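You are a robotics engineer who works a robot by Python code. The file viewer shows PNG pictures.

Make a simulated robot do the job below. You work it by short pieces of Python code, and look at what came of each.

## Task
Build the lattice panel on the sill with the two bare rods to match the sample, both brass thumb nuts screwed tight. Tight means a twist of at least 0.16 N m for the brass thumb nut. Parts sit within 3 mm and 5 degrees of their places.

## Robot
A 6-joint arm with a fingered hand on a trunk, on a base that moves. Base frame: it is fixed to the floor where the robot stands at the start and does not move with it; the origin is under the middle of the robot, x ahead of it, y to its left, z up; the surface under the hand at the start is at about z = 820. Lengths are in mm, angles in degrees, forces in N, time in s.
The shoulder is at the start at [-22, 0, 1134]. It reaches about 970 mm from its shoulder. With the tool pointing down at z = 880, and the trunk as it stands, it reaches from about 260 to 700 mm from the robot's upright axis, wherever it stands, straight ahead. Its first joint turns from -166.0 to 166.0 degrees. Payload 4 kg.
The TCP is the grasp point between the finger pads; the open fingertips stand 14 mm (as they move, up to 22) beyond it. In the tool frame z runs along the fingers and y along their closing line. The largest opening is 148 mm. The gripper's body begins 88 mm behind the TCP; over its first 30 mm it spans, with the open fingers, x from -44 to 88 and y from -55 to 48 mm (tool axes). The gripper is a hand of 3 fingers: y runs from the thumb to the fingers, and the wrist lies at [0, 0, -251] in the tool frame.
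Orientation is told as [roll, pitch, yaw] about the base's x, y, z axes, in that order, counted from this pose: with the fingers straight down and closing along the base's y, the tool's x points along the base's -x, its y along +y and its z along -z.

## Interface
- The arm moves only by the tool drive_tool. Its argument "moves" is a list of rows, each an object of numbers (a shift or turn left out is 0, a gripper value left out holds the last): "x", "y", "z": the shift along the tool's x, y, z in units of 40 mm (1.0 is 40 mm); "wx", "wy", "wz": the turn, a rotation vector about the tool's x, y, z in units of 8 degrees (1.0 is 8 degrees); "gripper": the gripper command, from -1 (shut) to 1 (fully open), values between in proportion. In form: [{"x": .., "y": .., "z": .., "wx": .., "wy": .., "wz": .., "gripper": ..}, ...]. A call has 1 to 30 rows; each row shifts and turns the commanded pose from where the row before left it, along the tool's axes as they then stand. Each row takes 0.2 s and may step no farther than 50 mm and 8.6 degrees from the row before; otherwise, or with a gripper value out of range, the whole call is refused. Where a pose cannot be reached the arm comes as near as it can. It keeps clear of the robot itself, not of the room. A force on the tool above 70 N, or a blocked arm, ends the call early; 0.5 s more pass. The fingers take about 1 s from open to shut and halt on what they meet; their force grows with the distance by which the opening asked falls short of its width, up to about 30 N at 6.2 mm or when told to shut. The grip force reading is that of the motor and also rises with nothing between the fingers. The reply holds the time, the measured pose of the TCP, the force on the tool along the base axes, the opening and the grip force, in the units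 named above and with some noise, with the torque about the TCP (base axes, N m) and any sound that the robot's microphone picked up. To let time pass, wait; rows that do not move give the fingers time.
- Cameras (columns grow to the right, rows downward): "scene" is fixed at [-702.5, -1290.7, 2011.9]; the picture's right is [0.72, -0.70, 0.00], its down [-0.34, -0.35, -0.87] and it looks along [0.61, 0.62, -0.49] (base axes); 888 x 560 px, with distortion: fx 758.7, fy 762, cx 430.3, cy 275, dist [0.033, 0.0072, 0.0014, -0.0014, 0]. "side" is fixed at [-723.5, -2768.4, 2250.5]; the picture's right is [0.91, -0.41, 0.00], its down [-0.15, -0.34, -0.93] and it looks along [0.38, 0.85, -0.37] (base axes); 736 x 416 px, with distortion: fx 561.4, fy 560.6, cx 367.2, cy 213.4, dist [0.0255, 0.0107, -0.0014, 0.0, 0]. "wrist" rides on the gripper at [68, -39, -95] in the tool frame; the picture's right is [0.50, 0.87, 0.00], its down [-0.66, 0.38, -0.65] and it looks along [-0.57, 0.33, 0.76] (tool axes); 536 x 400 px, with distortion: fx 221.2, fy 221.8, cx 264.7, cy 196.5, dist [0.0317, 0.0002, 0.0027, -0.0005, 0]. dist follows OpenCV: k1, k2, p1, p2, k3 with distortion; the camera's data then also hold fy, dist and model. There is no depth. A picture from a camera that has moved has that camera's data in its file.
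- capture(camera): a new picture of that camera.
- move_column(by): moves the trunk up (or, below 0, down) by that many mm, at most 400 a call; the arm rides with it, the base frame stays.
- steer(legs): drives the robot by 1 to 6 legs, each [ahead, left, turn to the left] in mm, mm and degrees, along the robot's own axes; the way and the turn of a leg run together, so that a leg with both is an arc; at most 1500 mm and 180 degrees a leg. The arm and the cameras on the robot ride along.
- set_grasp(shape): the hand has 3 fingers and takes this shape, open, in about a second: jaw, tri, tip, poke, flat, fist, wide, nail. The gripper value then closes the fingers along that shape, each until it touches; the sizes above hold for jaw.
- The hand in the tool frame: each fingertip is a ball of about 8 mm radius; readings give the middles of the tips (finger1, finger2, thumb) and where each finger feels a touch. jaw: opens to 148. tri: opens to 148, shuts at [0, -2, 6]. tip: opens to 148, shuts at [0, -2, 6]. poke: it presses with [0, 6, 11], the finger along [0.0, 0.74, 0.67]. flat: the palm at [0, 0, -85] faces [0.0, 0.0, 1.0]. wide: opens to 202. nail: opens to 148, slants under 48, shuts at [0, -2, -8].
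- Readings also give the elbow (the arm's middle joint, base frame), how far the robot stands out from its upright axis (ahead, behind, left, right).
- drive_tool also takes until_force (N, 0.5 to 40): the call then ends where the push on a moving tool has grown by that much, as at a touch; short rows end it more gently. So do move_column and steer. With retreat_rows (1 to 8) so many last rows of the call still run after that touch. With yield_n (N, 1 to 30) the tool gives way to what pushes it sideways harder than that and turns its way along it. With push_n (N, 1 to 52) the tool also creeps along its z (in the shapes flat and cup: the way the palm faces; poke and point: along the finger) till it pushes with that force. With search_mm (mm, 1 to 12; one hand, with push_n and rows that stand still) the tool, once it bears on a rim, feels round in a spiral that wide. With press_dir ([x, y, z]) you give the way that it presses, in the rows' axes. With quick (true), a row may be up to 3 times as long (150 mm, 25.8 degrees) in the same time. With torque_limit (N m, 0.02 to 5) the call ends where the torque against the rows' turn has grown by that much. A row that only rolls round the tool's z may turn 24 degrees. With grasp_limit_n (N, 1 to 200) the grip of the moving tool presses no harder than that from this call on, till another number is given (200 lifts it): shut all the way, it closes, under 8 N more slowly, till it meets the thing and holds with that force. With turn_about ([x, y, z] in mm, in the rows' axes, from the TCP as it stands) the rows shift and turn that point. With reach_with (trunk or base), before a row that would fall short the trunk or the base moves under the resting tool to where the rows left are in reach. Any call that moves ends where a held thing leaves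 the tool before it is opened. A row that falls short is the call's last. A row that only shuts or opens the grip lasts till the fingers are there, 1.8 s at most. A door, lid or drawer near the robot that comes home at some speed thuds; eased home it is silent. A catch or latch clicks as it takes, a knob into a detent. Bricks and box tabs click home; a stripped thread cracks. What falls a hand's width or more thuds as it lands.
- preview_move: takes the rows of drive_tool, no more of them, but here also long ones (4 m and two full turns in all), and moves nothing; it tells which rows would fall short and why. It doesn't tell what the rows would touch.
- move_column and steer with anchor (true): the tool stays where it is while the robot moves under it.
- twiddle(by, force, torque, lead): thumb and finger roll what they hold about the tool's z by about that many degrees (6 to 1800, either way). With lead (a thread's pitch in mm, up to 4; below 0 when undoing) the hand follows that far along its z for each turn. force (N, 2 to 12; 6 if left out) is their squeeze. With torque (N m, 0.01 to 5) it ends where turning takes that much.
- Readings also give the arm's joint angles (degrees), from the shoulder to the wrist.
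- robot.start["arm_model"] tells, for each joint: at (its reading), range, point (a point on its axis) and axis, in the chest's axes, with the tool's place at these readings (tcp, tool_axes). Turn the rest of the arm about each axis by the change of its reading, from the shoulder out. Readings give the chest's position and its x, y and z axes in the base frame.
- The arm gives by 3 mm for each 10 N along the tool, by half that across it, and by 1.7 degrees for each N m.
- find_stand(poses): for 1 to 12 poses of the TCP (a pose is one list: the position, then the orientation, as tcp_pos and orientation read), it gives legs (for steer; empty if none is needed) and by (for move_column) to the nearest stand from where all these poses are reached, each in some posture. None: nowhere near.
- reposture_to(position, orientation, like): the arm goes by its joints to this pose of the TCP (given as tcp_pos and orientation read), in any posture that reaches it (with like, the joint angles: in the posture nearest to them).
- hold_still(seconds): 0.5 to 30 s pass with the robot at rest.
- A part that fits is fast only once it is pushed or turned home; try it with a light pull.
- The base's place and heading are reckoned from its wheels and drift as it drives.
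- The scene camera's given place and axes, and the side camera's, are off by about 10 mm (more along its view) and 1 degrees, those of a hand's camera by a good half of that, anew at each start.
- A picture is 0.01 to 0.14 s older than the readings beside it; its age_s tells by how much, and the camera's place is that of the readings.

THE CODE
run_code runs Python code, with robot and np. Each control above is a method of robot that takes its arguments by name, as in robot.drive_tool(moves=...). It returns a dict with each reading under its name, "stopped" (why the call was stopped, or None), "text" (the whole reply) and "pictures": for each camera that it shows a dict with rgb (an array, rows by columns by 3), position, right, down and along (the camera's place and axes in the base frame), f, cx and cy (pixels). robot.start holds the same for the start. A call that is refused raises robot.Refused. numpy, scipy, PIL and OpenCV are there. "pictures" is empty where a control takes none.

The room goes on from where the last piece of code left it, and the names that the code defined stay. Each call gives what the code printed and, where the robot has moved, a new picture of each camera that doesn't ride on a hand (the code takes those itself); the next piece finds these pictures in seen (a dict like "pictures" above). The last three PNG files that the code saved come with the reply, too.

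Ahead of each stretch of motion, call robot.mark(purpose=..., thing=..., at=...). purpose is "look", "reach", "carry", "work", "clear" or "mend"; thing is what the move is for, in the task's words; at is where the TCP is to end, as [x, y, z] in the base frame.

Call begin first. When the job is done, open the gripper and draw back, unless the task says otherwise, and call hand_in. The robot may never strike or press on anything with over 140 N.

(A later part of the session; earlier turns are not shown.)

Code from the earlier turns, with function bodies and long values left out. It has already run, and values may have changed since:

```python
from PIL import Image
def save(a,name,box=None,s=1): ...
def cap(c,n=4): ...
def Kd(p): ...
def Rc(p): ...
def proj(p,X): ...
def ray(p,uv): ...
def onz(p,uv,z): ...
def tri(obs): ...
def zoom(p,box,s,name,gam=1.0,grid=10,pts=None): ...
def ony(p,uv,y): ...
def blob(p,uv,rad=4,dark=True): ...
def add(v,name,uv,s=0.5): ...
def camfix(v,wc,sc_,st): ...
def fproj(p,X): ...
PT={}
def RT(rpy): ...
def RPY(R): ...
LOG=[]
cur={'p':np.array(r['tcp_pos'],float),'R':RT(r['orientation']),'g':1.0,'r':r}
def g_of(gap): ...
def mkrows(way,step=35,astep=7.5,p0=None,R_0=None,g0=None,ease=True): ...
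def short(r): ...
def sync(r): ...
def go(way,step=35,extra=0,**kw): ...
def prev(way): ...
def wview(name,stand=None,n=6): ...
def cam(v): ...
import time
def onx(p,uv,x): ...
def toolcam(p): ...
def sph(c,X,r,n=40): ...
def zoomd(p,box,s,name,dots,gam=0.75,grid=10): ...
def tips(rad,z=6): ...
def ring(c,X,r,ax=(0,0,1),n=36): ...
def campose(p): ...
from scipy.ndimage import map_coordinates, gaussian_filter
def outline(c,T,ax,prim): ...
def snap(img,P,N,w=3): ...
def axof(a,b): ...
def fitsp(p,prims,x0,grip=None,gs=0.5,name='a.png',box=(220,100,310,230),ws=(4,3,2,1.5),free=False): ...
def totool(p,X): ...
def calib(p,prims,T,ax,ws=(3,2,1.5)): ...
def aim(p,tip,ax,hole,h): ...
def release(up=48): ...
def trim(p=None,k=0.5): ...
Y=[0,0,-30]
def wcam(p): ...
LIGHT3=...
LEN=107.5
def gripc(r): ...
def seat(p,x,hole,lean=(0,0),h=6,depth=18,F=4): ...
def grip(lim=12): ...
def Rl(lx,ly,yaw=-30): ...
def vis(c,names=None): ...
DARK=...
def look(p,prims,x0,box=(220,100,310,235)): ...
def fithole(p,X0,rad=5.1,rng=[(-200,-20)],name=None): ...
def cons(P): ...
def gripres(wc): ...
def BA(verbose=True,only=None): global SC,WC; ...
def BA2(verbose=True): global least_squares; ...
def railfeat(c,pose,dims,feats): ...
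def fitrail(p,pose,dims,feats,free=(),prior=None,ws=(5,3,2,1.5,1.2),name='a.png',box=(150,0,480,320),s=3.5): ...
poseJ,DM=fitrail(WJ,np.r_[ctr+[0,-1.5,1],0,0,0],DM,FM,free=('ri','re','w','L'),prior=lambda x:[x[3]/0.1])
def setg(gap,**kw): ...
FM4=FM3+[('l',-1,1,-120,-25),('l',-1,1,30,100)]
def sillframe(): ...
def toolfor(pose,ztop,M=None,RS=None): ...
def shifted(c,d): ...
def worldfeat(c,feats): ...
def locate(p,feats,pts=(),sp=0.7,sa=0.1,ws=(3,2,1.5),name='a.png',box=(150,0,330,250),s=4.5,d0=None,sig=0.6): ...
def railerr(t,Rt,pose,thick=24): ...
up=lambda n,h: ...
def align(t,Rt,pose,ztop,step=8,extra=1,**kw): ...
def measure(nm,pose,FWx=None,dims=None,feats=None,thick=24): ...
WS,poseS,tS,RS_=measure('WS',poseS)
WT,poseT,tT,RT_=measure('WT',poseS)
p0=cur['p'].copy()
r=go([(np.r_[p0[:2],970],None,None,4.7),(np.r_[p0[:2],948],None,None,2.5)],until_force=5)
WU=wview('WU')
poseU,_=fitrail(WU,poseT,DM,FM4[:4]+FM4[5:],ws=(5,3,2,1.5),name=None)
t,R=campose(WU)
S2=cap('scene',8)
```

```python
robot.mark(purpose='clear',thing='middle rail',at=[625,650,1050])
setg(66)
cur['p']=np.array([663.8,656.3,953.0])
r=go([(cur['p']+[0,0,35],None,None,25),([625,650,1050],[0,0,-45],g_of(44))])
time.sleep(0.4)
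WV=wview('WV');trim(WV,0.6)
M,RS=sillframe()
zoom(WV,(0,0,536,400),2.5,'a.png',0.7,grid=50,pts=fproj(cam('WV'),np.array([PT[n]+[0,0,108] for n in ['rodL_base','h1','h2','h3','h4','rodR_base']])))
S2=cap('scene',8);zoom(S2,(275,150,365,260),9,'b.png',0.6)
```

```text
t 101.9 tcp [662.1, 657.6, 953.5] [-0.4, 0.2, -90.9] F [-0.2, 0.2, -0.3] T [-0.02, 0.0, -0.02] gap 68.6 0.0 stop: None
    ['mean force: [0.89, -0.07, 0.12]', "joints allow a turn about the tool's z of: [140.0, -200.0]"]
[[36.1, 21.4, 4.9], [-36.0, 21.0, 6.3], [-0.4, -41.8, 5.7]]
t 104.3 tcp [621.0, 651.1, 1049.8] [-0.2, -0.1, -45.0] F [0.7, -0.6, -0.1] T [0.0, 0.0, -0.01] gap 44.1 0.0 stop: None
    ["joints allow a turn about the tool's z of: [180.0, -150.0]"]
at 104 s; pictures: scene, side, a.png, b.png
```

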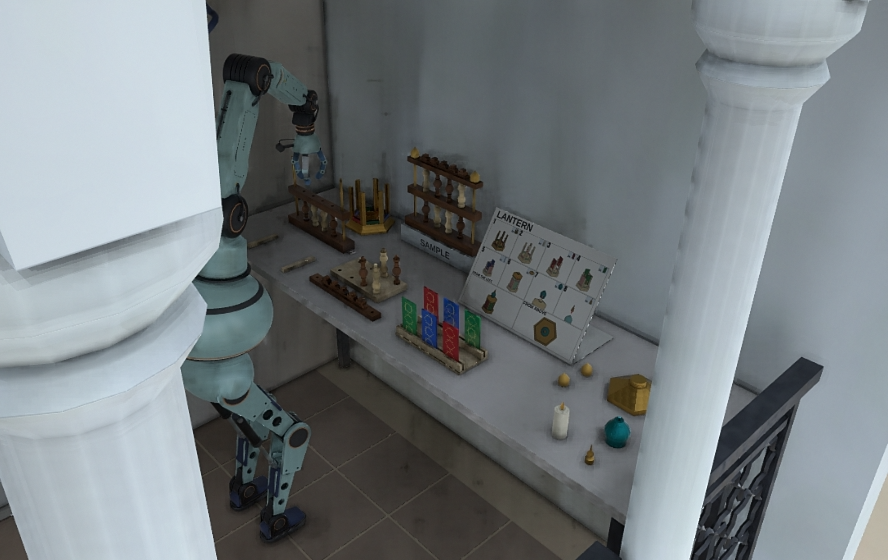

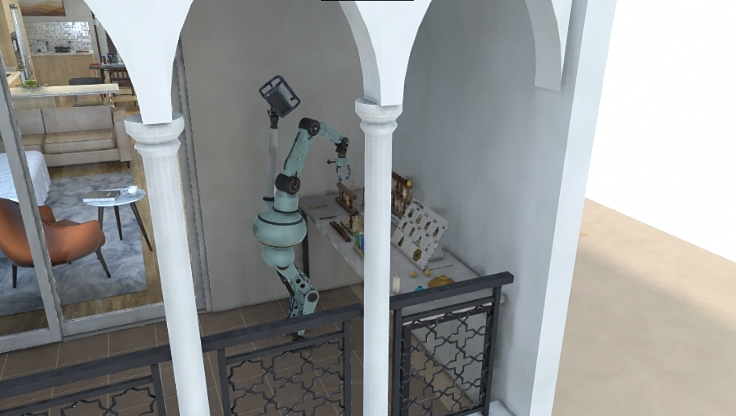

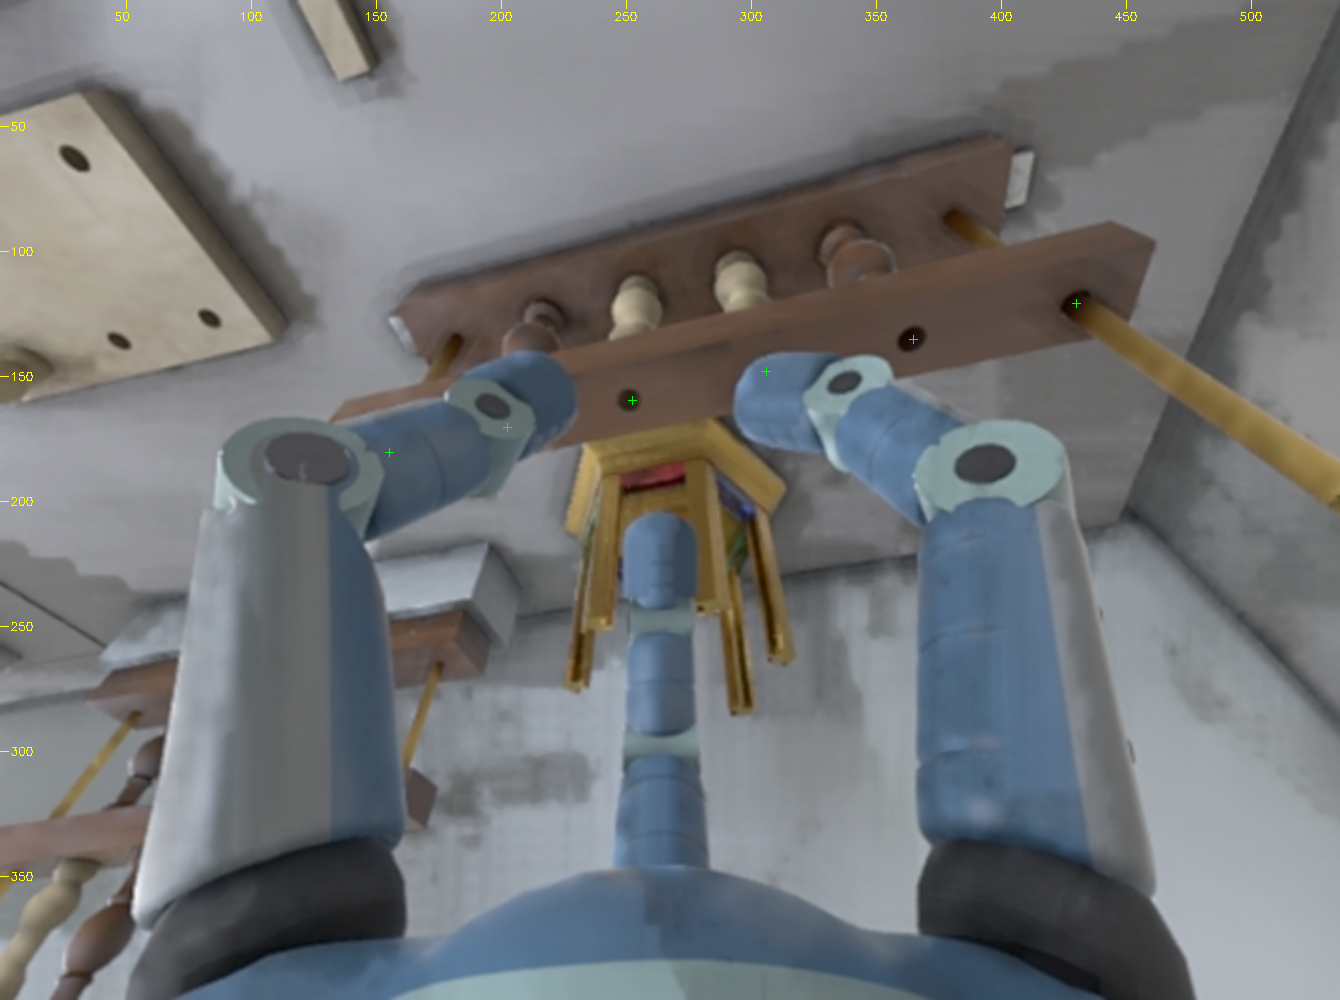

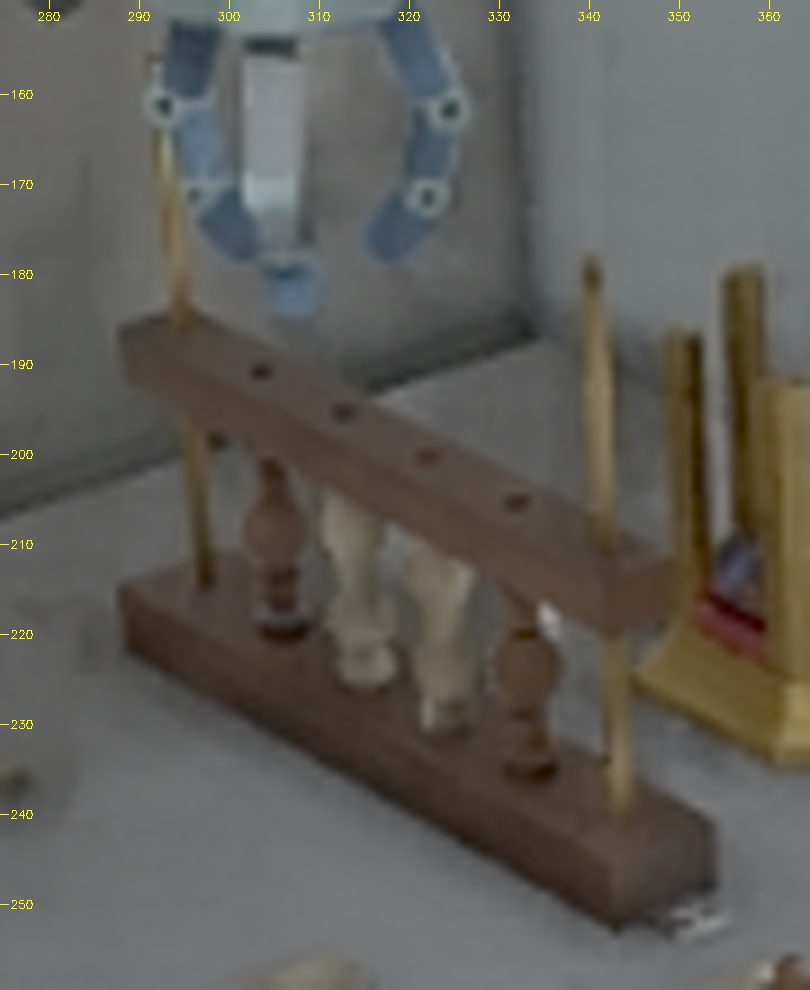

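```python
OFF=np.array([2.0,1.1,0]);ZM=953.8
for i in '1234': PT['m'+i]=np.r_[PT['h'+i][:2],ZM]
def fetch(name,dark,hole,via,ret):
    sp=PT[name]+OFF;zg=911 if dark else 919;pr=DARK if dark else LIGHT3;th='dark spindle' if dark else 'light spindle'
    robot.mark(purpose='reach',thing=th,at=[sp[0],sp[1],zg])
    r=go(via+[([sp[0],sp[1],960],Y,None,28),([sp[0],sp[1],zg],None,None,18)],step=44)
    G=cap('wrist');trim(G,0.5)
    x0=[0.7,-1.5,zg-930.2,0,0]
    xg,e=fitsp(G,pr,x0,None,name='b.png');print('in rack',xg,e)
    assert np.hypot(xg[0]-0.7,xg[1]+1.5)<3.5
    r=grip(12)
    assert r['finger_force']>4
    p=cur['p'].copy();H=PT[hole];zh=ZM+22+(89 if dark else 96)
    robot.mark(purpose='carry',thing=th,at=[H[0],H[1],zh-34])
    r=go([(p+[0,0,18],None,None,9),(p+[0,6,122],None,None,36)]+ret+[([H[0]-40,H[1],zh+6],None,None,36),([H[0]+0.5,H[1]+1,zh],None,None,16)],step=44,extra=1)
    time.sleep(0.3)
    W=wview('W'+hole)
    x=look(W,pr,[0.7,-1.5,xg[2],-0.02,0])
    return W,x
W,x=fetch('sp_f3',True,'m2',[([565,600,1035],Y,None),([535,480,1005],None,None),([528,310,980],None,None)],[([540,480,1060],None,None),([560,620,1072],None,None)])
hole=fithole(W,PT['m2'],5.2,name='c.png');print(hole,PT['m2'])
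```

```text
t 107.7 tcp [527.0, 270.0, 912.2] [-0.2, -0.1, -30.1] F [0.1, 0.0, -0.3] T [-0.03, 0.01, -0.01] gap 44.7 0.0 stop: None
    ["joints allow a turn about the tool's z of: [260.0, -80.0]"]
in rack [  0.06   0.59 -18.19  -0.    -0.01] [0.02, 0.04, -0.06, -0.01]
t 109.8 tcp [526.8, 270.1, 912.6] [-0.2, -0.2, -30.1] F [0.6, -0.1, -0.4] T [-0.02, -0.01, 0.0] gap 11.5 11.9 stop: None
    ['mean force: [0.02, 0.0, 0.23]', 'touch: [[5.2, 1.8, 6.8], [-5.7, 3.8, 5.7], [-1.1, -9.1, 5.7]]', "joints allow a turn about the tool's z of: [260.0, -80.0]"]
[[9.1, 3.9, 4.0], [-11.0, 6.7, 4.3], [-0.2, -15.9, 6.4]]
t 114.4 tcp [655.7, 684.9, 1064.8] [-0.2, -0.1, -30.1] F [-0.5, 0.1, -0.1] T [0.01, -0.01, 0.02] gap 11.8 12.2 stop: None
    ['touch: [[4.3, 1.9, 6.2], [-6.8, 3.8, 5.8], [-2.2, -9.7, 5.3]]', "joints allow a turn about the tool's z of: [200.0, -140.0]"]
[ -4.43   1.21 -11.16   0.01   0.01] [0.24, -0.11, 0.05, -0.09] at grip [-4.23  1.4   5.  ] [-2.27 -1.8   5.57]
   tip [659.69 684.53 968.67] axis [ -0.17   0.73 -57.3 ]
[654.35 684.24 953.8 ] [654.72 683.26 953.8 ]
at 114 s; pictures: scene, side, b.png, a.png, c.png
```

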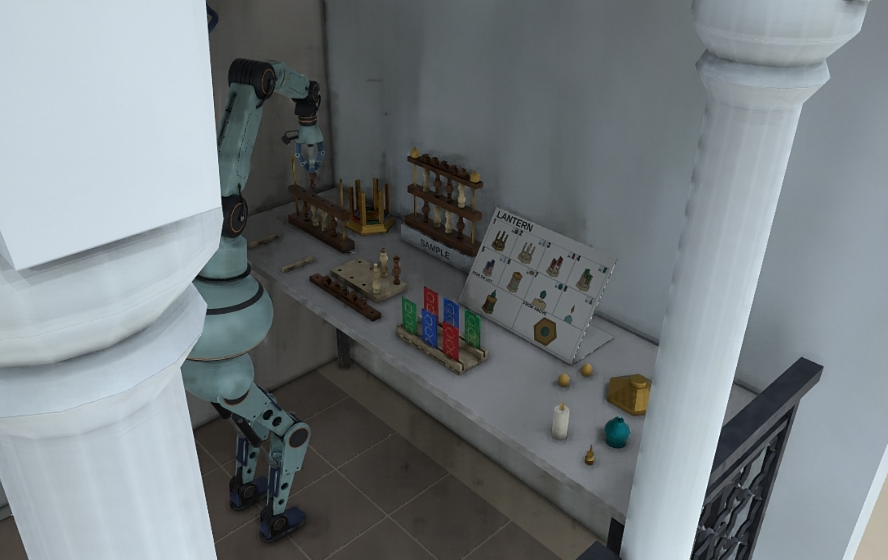

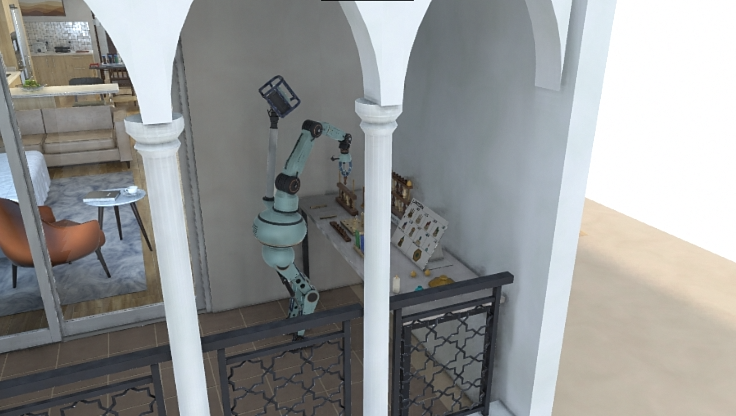

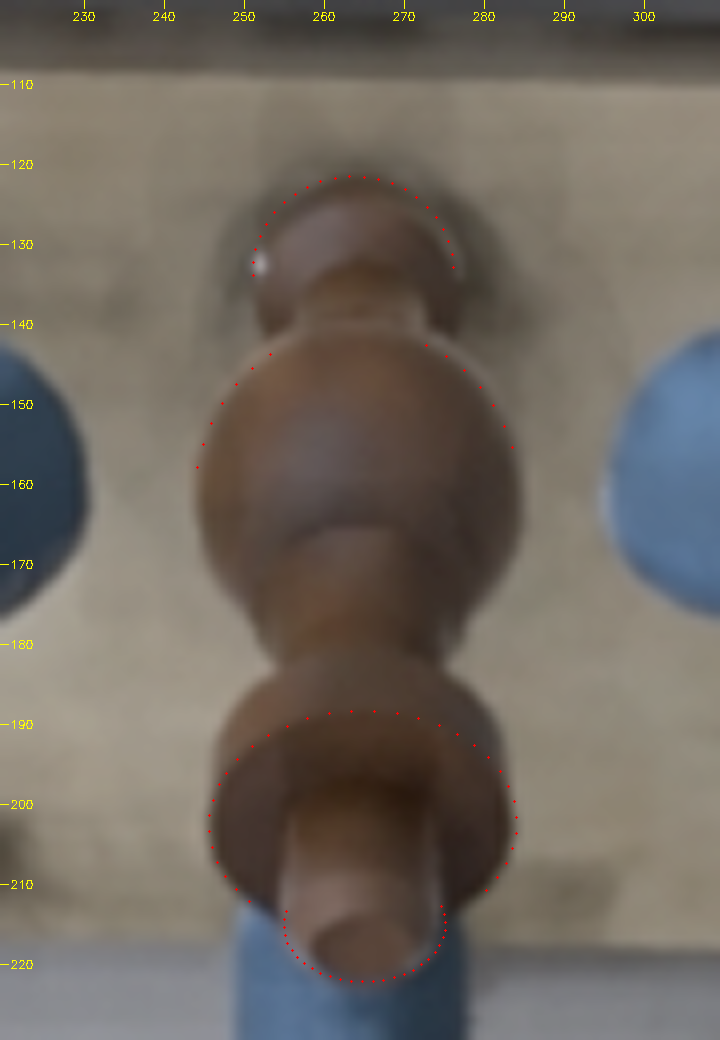

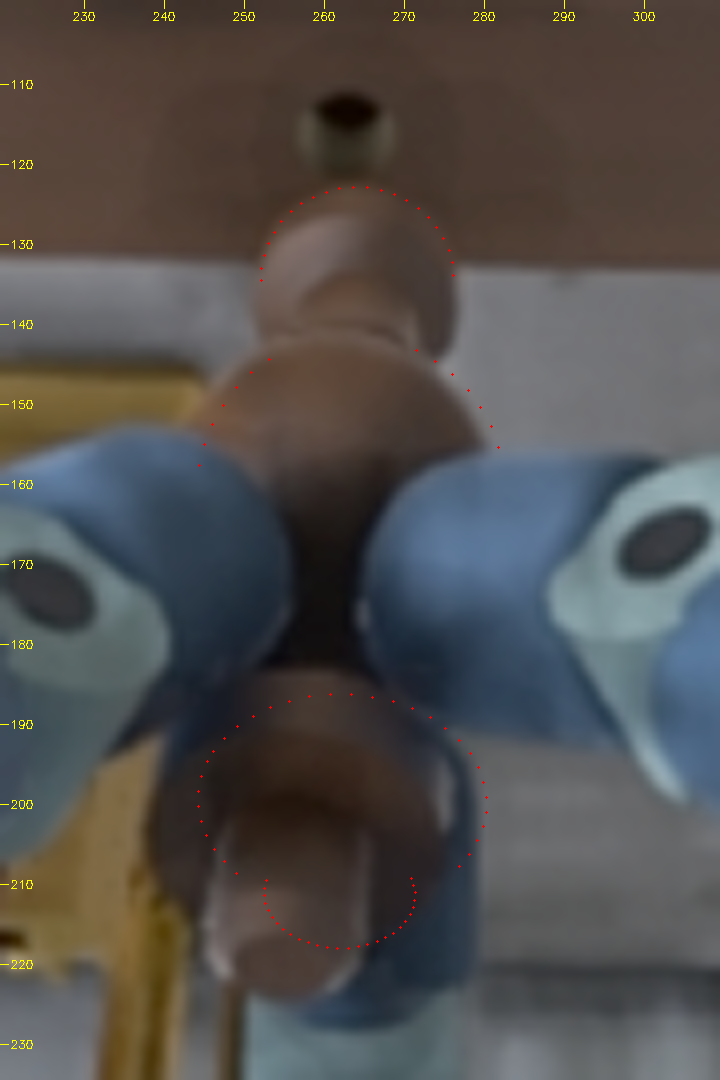

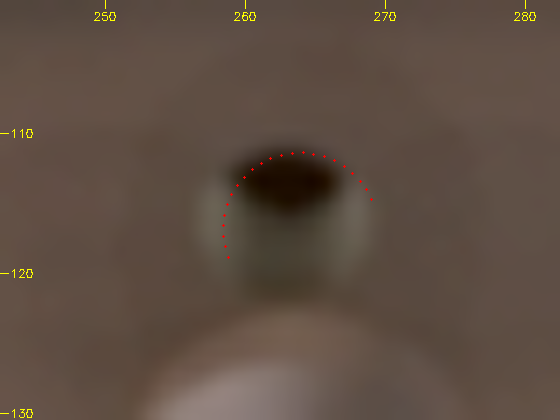

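```python
def edgescore(p,prims,x):
    c=toolcam(p);img=p['rgb'].astype(float);sc=0
    for pr in prims:
        P,N=outline(c,x[:3],axof(*x[3:5]),pr)
        a=np.stack([map_coordinates(img[...,k],[(P+.8*N)[:,1],(P+.8*N)[:,0]],order=1)-map_coordinates(img[...,k],[(P-.8*N)[:,1],(P-.8*N)[:,0]],order=1) for k in range(3)],1)
        sc+=np.sqrt(np.linalg.norm(a,axis=1)).mean()
    return sc
def look(p,prims,x0,box=(220,100,310,235)):
    g=gripc(cur['r']);cands=[]
    for a in np.arange(-0.12,0.121,0.02):
        for b in np.arange(-0.12,0.121,0.02):
            for dz in (-1.5,0,1.5):
                z=x0[2]+dz;x=np.array([g[0]-a*(5-z),g[1]-b*(5-z),z,a,b]);cands.append((edgescore(p,prims,x),x))
    cands.sort(key=lambda q:-q[0]);out=[]
    for s,x in cands[:6]:
        x,e=fitsp(p,prims,x,g,gs=1.5,name=None,ws=(2.5,2,1.5));out.append((edgescore(p,prims,x),x))
    out.sort(key=lambda q:-q[0]);print([(round(s,1),(x[:3]+LEN*axof(*x[3:5])).round(1).tolist()) for s,x in out])
    x,e=fitsp(p,prims,out[0][1],g,gs=1.5,name='a.png',ws=(1.5,),box=box);print(x,e,'at grip',x[:3]+(5-x[2])*axof(*x[3:5]),g)
    t,R=campose(p);print('   tip',t+R@(x[:3]+LEN*axof(*x[3:5])),'axis',R@axof(*x[3:5])*57.3);return x
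W=wview('Wm2');x=look(W,DARK,[0,0,-18])
hole=fithole(W,PT['m2'],5.2,rng=[(-130,-50)],name='c.png');print(hole,PT['m2'],onz(wcam(W),(263,116.4),ZM))
zoom(W,(140,85,400,150),5,'b.png',0.6,pts=fproj(wcam(W),[PT[n] for n in ['m1','m2','m3','m4']]))
```

```text
[(np.float64(19.8), [-0.0, 1.6, 87.9]), (np.float64(19.8), [-0.0, 1.6, 87.8]), (np.float64(19.8), [-0.0, 1.6, 87.9]), (np.float64(19.7), [-0.1, 1.9, 87.9]), (np.float64(19.6), [-0.0, 1.9, 88.0]), (np.float64(17.7), [-0.3, 3.8, 87.9])]
[ -2.9   -3.84 -19.55   0.03   0.05] [0.06, 0.01, 0.08, -0.14] at grip [-2.23 -2.61  4.96] [-2.27 -1.8   5.57]
   tip [656.44 685.35 977.22] axis [  0.16   3.08 -57.22]
[654.19 683.27 953.8 ] [654.72 683.26 953.8 ] [[653.81 683.35 953.8 ]]
at 114 s; pictures: a.png, c.png, b.png
```

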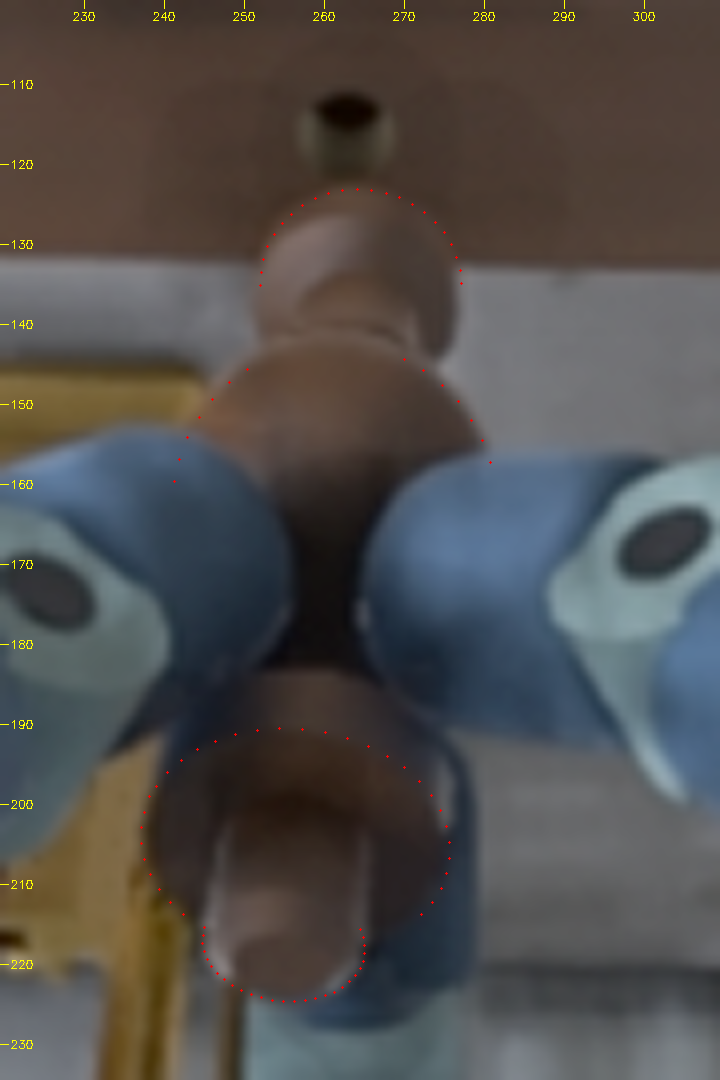

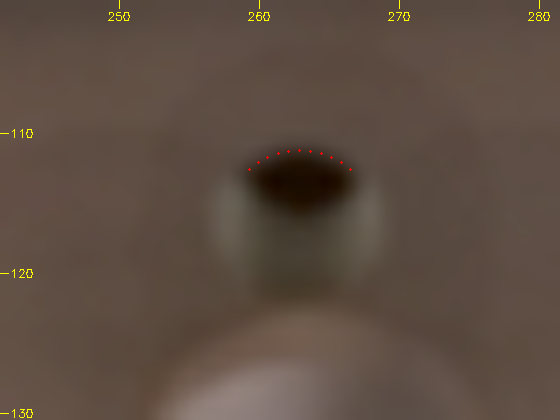

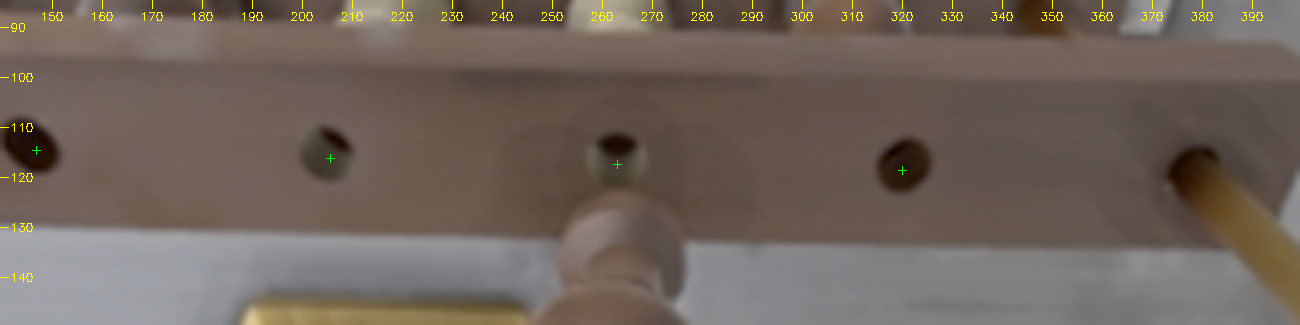

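```python
ZM=954.8
for i in '1234': PT['m'+i]=np.r_[PT['h'+i][:2],ZM]
hole=fithole(W,PT['m2'],5.3,rng=[(-130,-50)]);print(hole)
r,d=seat(W,x,hole)
assert r['stopped'] and abs(d)<3
def letgo(th,dy=0):
    p=cur['p'].copy()
    robot.mark(purpose='clear',thing=th,at=[p[0]-6,p[1],1092])
    release()
    return [(p+[0,0,26],None,None,26),([p[0]-6,p[1]+dy,1092],Y,None)]
w=letgo('dark spindle')
r=go(w);Wc=cap('wrist');trim(Wc,0.5);zoom(Wc,(130,80,400,230),4,'d.png',0.7)
W,x=fetch('sp_backR_top',True,'m3',[([585,650,1085],Y,None),([545,540,1050],None,None),([560,380,1005],None,None),([598,240,985],None,None)],[([560,400,1060],None,None),([548,520,1068],None,None),([565,600,1072],None,None)])
hole=fithole(W,PT['m3'],5.3,rng=[(-130,-50)],name='c.png');print(hole,PT['m3'])
Image.open('d.png').save('b.png')
```

```text
[653.99 683.34 954.8 ]
to [ 653.01  686.96 1048.32] [ -2.74  -1.4  -29.97] seated z 1030.3152763160301
t 117.3 tcp [653.2, 687.1, 1031.0] [-2.7, -1.6, -30.1] F [0.3, -0.7, 1.0] T [-0.03, 0.01, -0.01] gap 12.3 11.9 stop: stopped in row 11: the force on the tool changed by as much as was asked; the commanded pose now lies on the row's line, as far along as the tool got
    ['touch: [[4.2, 2.2, 5.8], [-7.8, 3.9, 5.9], [-2.4, -8.6, 6.2]]', "joints allow a turn about the tool's z of: [190.0, -140.0]", "stopped in row 11: the force on the tool changed by as much as was asked; the commanded pose now lies on the row's line, as far along as the tool got"]
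short of seat by 0.684723683969878
t 118.4 tcp [653.3, 687.2, 1030.7] [-2.7, -1.6, -30.1] F [0.0, 0.3, -0.5] T [0.02, 0.02, -0.03] gap 41.7 0.1 stop: None
    ['mean force: [-0.09, -0.09, 0.87]', "joints allow a turn about the tool's z of: [190.0, -140.0]"]
t 119.5 tcp [646.1, 687.0, 1092.5] [-0.1, 0.0, -30.0] F [-0.3, -0.2, -0.8] T [0.0, 0.01, -0.02] gap 41.3 0.1 stop: None
    ["joints allow a turn about the tool's z of: [200.0, -140.0]"]
t 123.4 tcp [606.3, 207.3, 910.9] [-0.2, 0.1, -30.0] F [-0.2, -0.4, 0.0] T [0.03, 0.01, -0.03] gap 41.3 0.0 stop: None
    ["joints allow a turn about the tool's z of: [260.0, -80.0]"]
in rack [  1.17  -0.68 -19.62  -0.    -0.01] [0.05, -0.02, 0.0, -0.02]
t 125.1 tcp [606.2, 207.4, 911.2] [-0.2, 0.0, -30.0] F [0.0, -0.2, 0.2] T [-0.01, 0.01, -0.01] gap 11.3 11.9 stop: None
    ['mean force: [-0.13, 0.21, 0.15]', 'touch: [[7.0, 6.9, 6.0], [-7.5, 4.4, 5.8], [0.8, -6.0, 5.9]]', "joints allow a turn about the tool's z of: [260.0, -80.0]"]
[[12.7, 8.0, 5.5], [-12.1, 5.0, 5.7], [0.1, -10.7, 5.1]]
t 129.8 tcp [653.9, 630.1, 1065.6] [-0.2, 0.0, -30.0] F [-0.6, 0.2, -0.5] T [0.02, 0.01, 0.02] gap 11.9 12.0 stop: None
    ['touch: [[7.8, 6.1, 6.2], [-6.9, 5.0, 5.0], [0.3, -4.6, 5.6]]', "joints allow a turn about the tool's z of: [200.0, -130.0]"]
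[(np.float64(19.3), [0.6, 0.0, 86.7]), (np.float64(19.3), [0.5, 0.1, 86.7]), (np.float64(19.3), [0.5, 0.1, 86.7]), (np.float64(19.2), [0.6, 0.1, 86.9]), (np.float64(19.2), [0.6, 0.1, 86.9]), (np.float64(19.2), [0.5, 0.1, 86.9])]
[  0.27   4.42 -20.71   0.    -0.04] [-0.08, -0.02, 0.28, -0.28] at grip [0.34 3.38 4.98] [0.73 3.   5.27]
   tip [654.83 629.79 979.96] axis [ -1.33  -1.97 -57.25]
[654.21 628.76 954.8 ] [653.59 629.34 954.8 ]
at 130 s; pictures: scene, side, a.png, c.png, b.png
```

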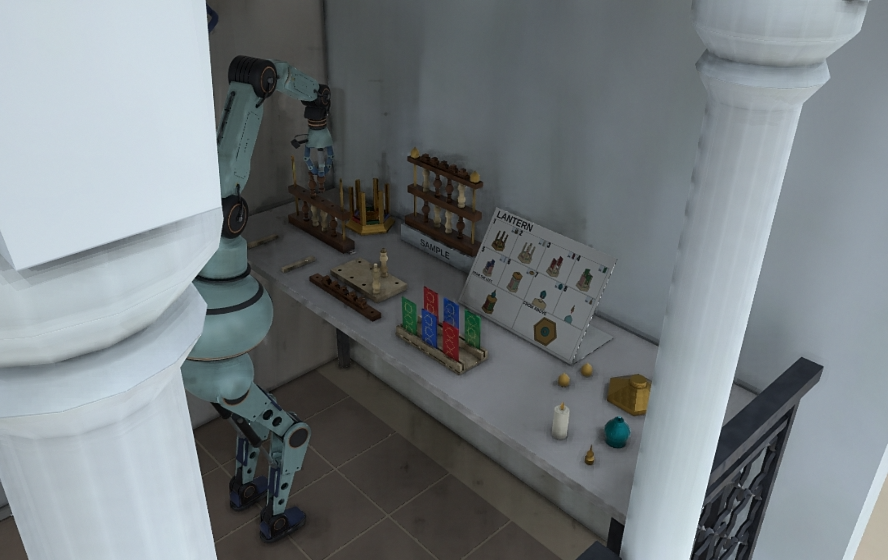

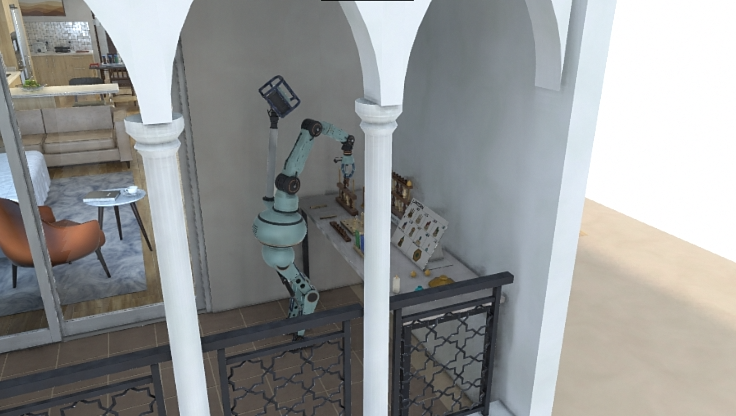

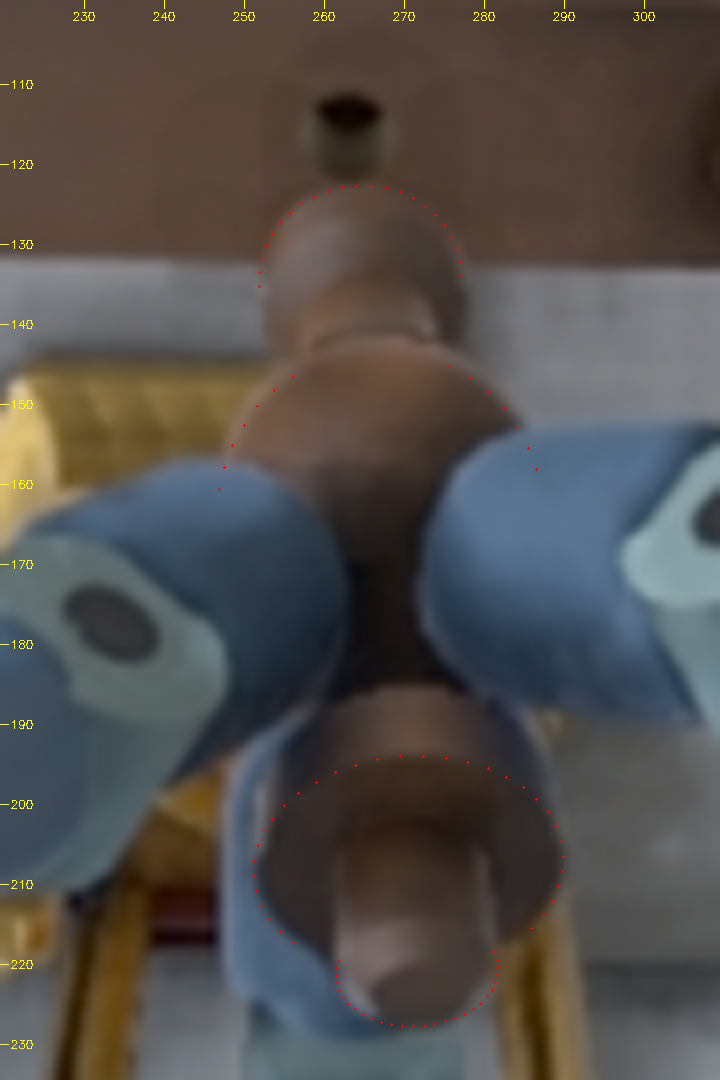

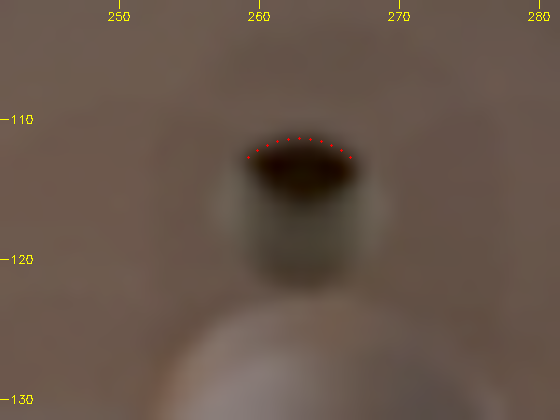

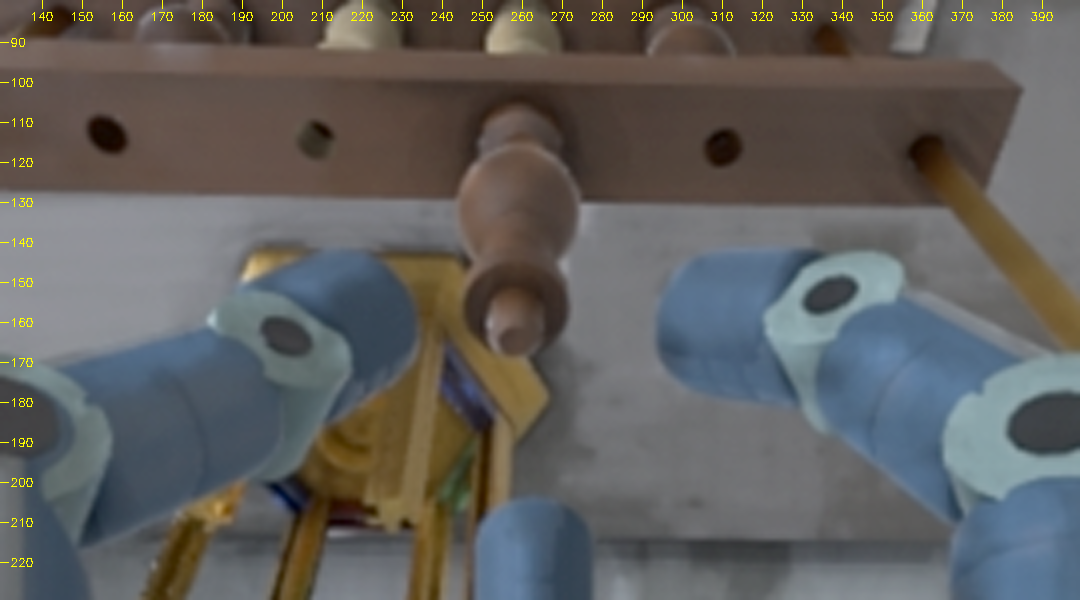

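```python
r,d=seat(W,x,hole+[0,0.25,0])
assert r['stopped'] and abs(d)<3
w=letgo('dark spindle')
r=go(w);Wc=cap('wrist');trim(Wc,0.5);zoom(Wc,(130,80,400,230),4,'d.png',0.7)
W,x=fetch('sp_back3',False,'m1',[([580,615,1085],Y,None),([545,530,1050],None,None),([560,400,1005],None,None),([598,295,985],None,None)],[([560,410,1065],None,None),([548,520,1076],None,None),([560,690,1080],None,None)])
hole=fithole(W,PT['m1'],5.3,rng=[(-150,-30)],name='c.png');print(hole,PT['m1'])
Image.open('d.png').save('b.png')
```

```text
to [ 651.47  626.58 1046.57] [  2.37  -0.16 -30.  ] seated z 1028.5660581149768
t 132.7 tcp [652.2, 625.6, 1029.6] [2.2, -0.2, -30.0] F [-0.1, 0.6, 0.7] T [0.02, -0.03, -0.01] gap 11.5 12.1 stop: stopped in row 11: the force on the tool changed by as much as was asked; the commanded pose now lies on the row's line, as far along as the tool got
    ['touch: [[6.8, 7.0, 5.5], [-6.8, 4.8, 6.3], [0.5, -4.5, 6.4]]', "joints allow a turn about the tool's z of: [210.0, -130.0]", "stopped in row 11: the force on the tool changed by as much as was asked; the commanded pose now lies on the row's line, as far along as the tool got"]
short of seat by 1.0339418850230686
t 133.9 tcp [652.3, 625.7, 1029.2] [2.1, -0.2, -30.0] F [0.3, 1.9, -0.4] T [0.0, 0.0, 0.03] gap 41.8 0.1 stop: None
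    ['mean force: [-0.15, -0.02, 0.8]', "joints allow a turn about the tool's z of: [210.0, -130.0]"]
t 134.9 tcp [645.7, 626.3, 1091.8] [0.0, -0.4, -30.1] F [-0.5, 0.9, 0.2] T [0.01, -0.02, -0.01] gap 41.8 0.0 stop: None
    ["joints allow a turn about the tool's z of: [200.0, -130.0]"]
t 138.7 tcp [609.7, 268.2, 920.0] [0.0, -0.3, -30.1] F [0.0, -0.7, -0.1] T [-0.01, 0.0, -0.02] gap 41.8 0.0 stop: None
    ["joints allow a turn about the tool's z of: [250.0, -80.0]"]
in rack [  1.75  -0.74 -11.08   0.01  -0.  ] [-0.01, -0.01, -0.03, 0.23]
t 140.4 tcp [609.3, 268.1, 920.4] [-0.1, -0.3, -30.1] F [0.0, -0.8, 0.4] T [0.01, 0.01, 0.01] gap 14.5 7.5 stop: None
    ['mean force: [0.02, 0.22, 0.12]', 'touch: [[10.7, 7.0, 4.5], [-6.3, 4.7, 5.8], [0.9, -7.5, 7.3]]', "joints allow a turn about the tool's z of: [250.0, -80.0]"]
[[15.5, 8.6, 6.0], [-12.4, 7.6, 5.3], [0.2, -12.7, 6.1]]
t 145.5 tcp [654.5, 736.5, 1072.0] [0.0, -0.3, -30.1] F [1.0, 0.3, 0.1] T [0.01, 0.0, 0.02] gap 13.7 12.4 stop: None
    ['touch: [[9.7, 6.0, 4.9], [-7.0, 4.9, 4.5], [-0.1, -7.0, 5.2]]', "joints allow a turn about the tool's z of: [190.0, -140.0]"]
[(np.float64(28.7), [1.0, -0.4, 95.2]), (np.float64(28.7), [1.0, -0.4, 95.1]), (np.float64(28.7), [0.9, -0.4, 95.2]), (np.float64(28.7), [1.0, -0.4, 95.1]), (np.float64(28.7), [0.9, -0.4, 95.1]), (np.float64(28.7), [1.0, -0.4, 95.1])]
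[  1.38   3.07 -12.22  -0.    -0.03] [0.11, 0.01, -0.09, 0.07] at grip [1.31 2.51 4.99] [1.27 2.27 4.77]
   tip [655.87 735.87 976.49] axis [ -0.48  -1.81 -57.27]
[656.75 736.25 954.8 ] [655.86 737.18 954.8 ]
at 146 s; pictures: scene, side, a.png, c.png, b.png
```

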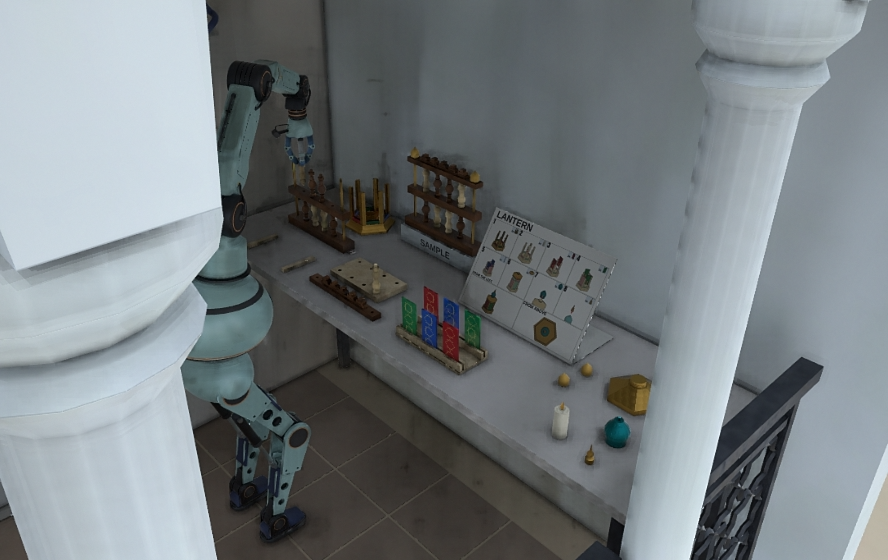

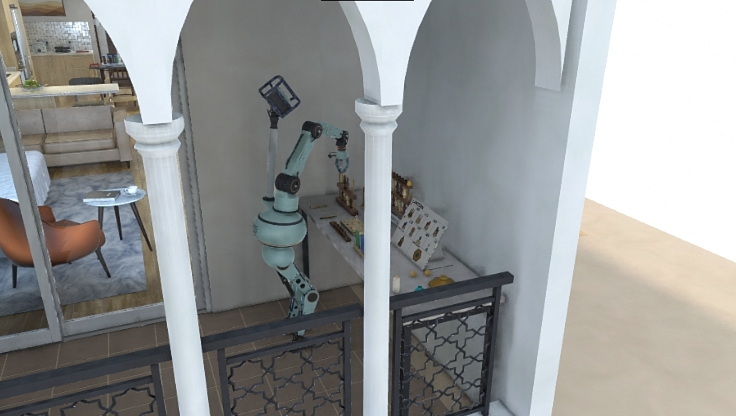

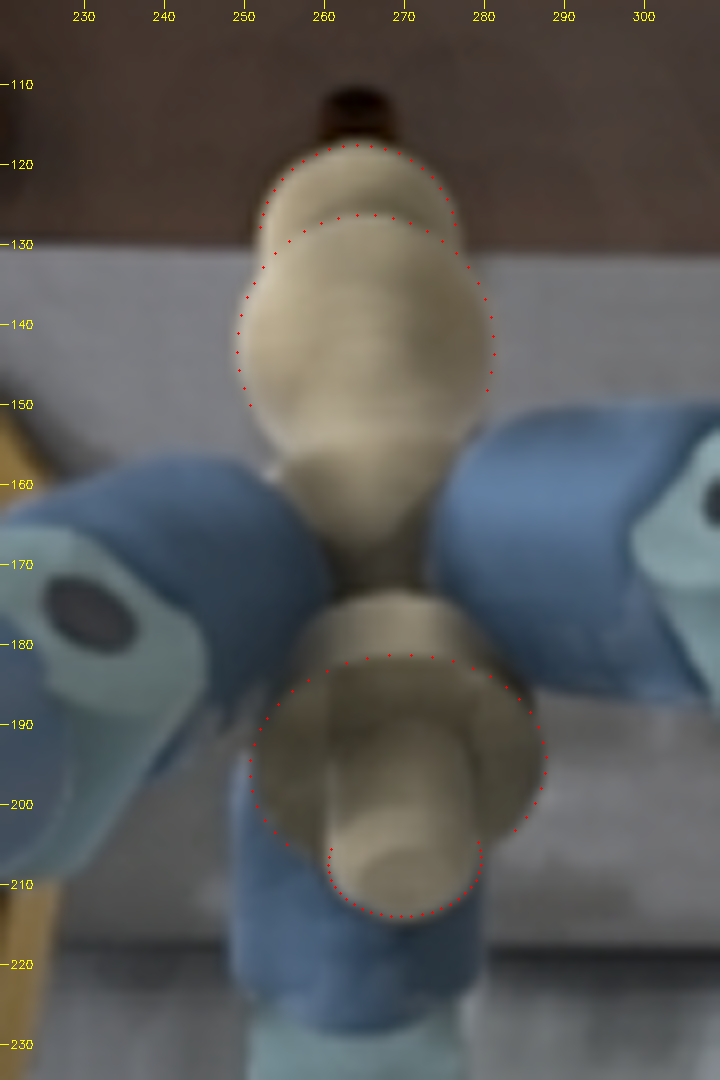

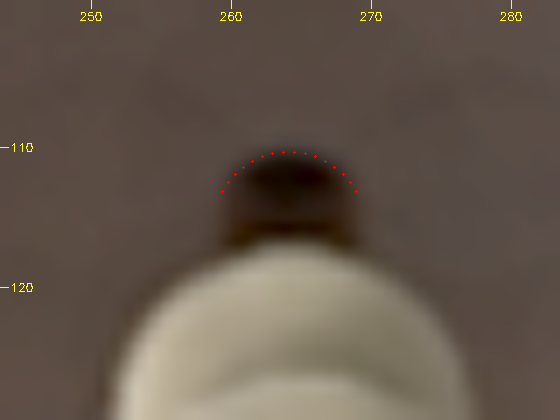

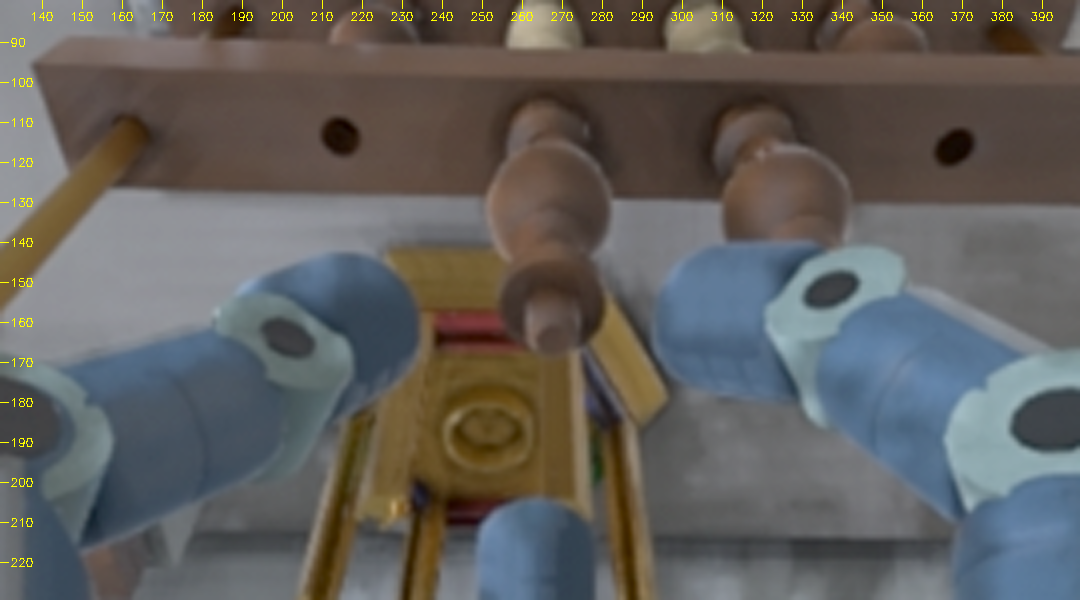

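```python
r,d=seat(W,x,hole+[-0.3,0,0])
assert r['stopped'] and abs(d)<3
w=letgo('light spindle')
r=go(w);Wc=cap('wrist');trim(Wc,0.5);zoom(Wc,(60,80,360,230),4,'d.png',0.7)
W,x=fetch('sp_frontR_top',False,'m4',[([580,705,1088],Y,None),([542,560,1050],None,None),([530,400,1005],None,None),([527,245,982],None,None)],[([535,400,1065],None,None),([545,520,1076],None,None),([570,570,1080],None,None)])
hole=fithole(W,PT['m4'],5.3,rng=[(-150,-30)],name='c.png');print(hole,PT['m4'])
Image.open('d.png').save('b.png')
```

```text
to [ 656.16  735.56 1057.06] [  1.8    0.49 -29.99] seated z 1039.0623487166845
t 148.4 tcp [655.2, 734.8, 1036.1] [1.6, 0.4, -30.0] F [-0.8, -0.3, 1.0] T [-0.03, -0.01, 0.01] gap 15.0 12.4 stop: stopped in row 10: the force on the tool changed by as much as was asked; the commanded pose now lies on the row's line, as far along as the tool got
    ['touch: [[10.4, 7.1, 5.6], [-7.0, 6.0, 5.6], [0.2, -6.6, 5.5]]', "joints allow a turn about the tool's z of: [190.0, -140.0]", "stopped in row 10: the force on the tool changed by as much as was asked; the commanded pose now lies on the row's line, as far along as the tool got"]
short of seat by -2.9623487166845734
t 149.5 tcp [655.3, 735.1, 1035.9] [1.6, 0.4, -30.0] F [0.0, 0.0, -0.3] T [0.0, -0.02, -0.01] gap 40.2 0.0 stop: None
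    ['mean force: [-0.01, -0.24, 0.28]', "joints allow a turn about the tool's z of: [190.0, -140.0]"]
t 150.4 tcp [647.9, 736.8, 1095.4] [-0.2, -0.1, -30.0] F [0.2, 0.7, 1.1] T [-0.02, 0.03, -0.02] gap 39.9 0.2 stop: None
    ["joints allow a turn about the tool's z of: [190.0, -140.0]"]
t 154.5 tcp [524.6, 209.9, 919.8] [-0.2, 0.0, -30.1] F [0.3, -0.5, -0.5] T [-0.04, 0.02, 0.01] gap 39.9 0.1 stop: None
    ["joints allow a turn about the tool's z of: [270.0, -70.0]"]
in rack [ -0.22  -0.82 -11.36   0.01   0.  ] [0.02, 0.03, -0.05, 0.22]
t 156.0 tcp [524.7, 209.8, 920.2] [-0.2, -0.1, -30.1] F [0.2, 1.1, -0.7] T [0.0, -0.01, -0.03] gap 14.1 8.8 stop: None
    ['mean force: [-0.08, -0.14, 0.24]', 'touch: [[7.9, 3.9, 7.2], [-6.7, 3.7, 6.2], [1.3, -10.1, 5.1]]', "joints allow a turn about the tool's z of: [270.0, -70.0]"]
[[12.4, 7.3, 5.2], [-12.3, 6.9, 6.4], [0.2, -14.8, 4.6]]
t 160.5 tcp [653.4, 576.4, 1070.9] [-0.3, 0.0, -30.1] F [0.7, -0.1, -0.7] T [0.01, 0.0, 0.01] gap 13.3 11.9 stop: None
    ['touch: [[8.5, 2.5, 5.8], [-7.6, 4.1, 6.4], [1.0, -9.5, 5.6]]', "joints allow a turn about the tool's z of: [210.0, -130.0]"]
[(np.float64(26.4), [-1.3, -1.8, 95.4]), (np.float64(26.4), [-1.2, -1.8, 95.2]), (np.float64(26.4), [-1.2, -1.8, 95.2]), (np.float64(26.4), [-1.2, -1.8, 95.3]), (np.float64(26.4), [-1.2, -1.9, 95.1]), (np.float64(23.9), [-1.1, -2.0, 93.2])]
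[  0.35  -0.66 -12.25  -0.01  -0.01] [-0.05, 0.09, -0.08, 0.11] at grip [ 0.09 -0.85  5.  ] [1.4  0.13 4.87]
   tip [655.12 572.99 976.  ] axis [  0.21  -1.21 -57.28]
[652.97 574.85 954.8 ] [652.49 575.41 954.8 ]
at 160 s; pictures: scene, side, a.png, c.png, b.png
```

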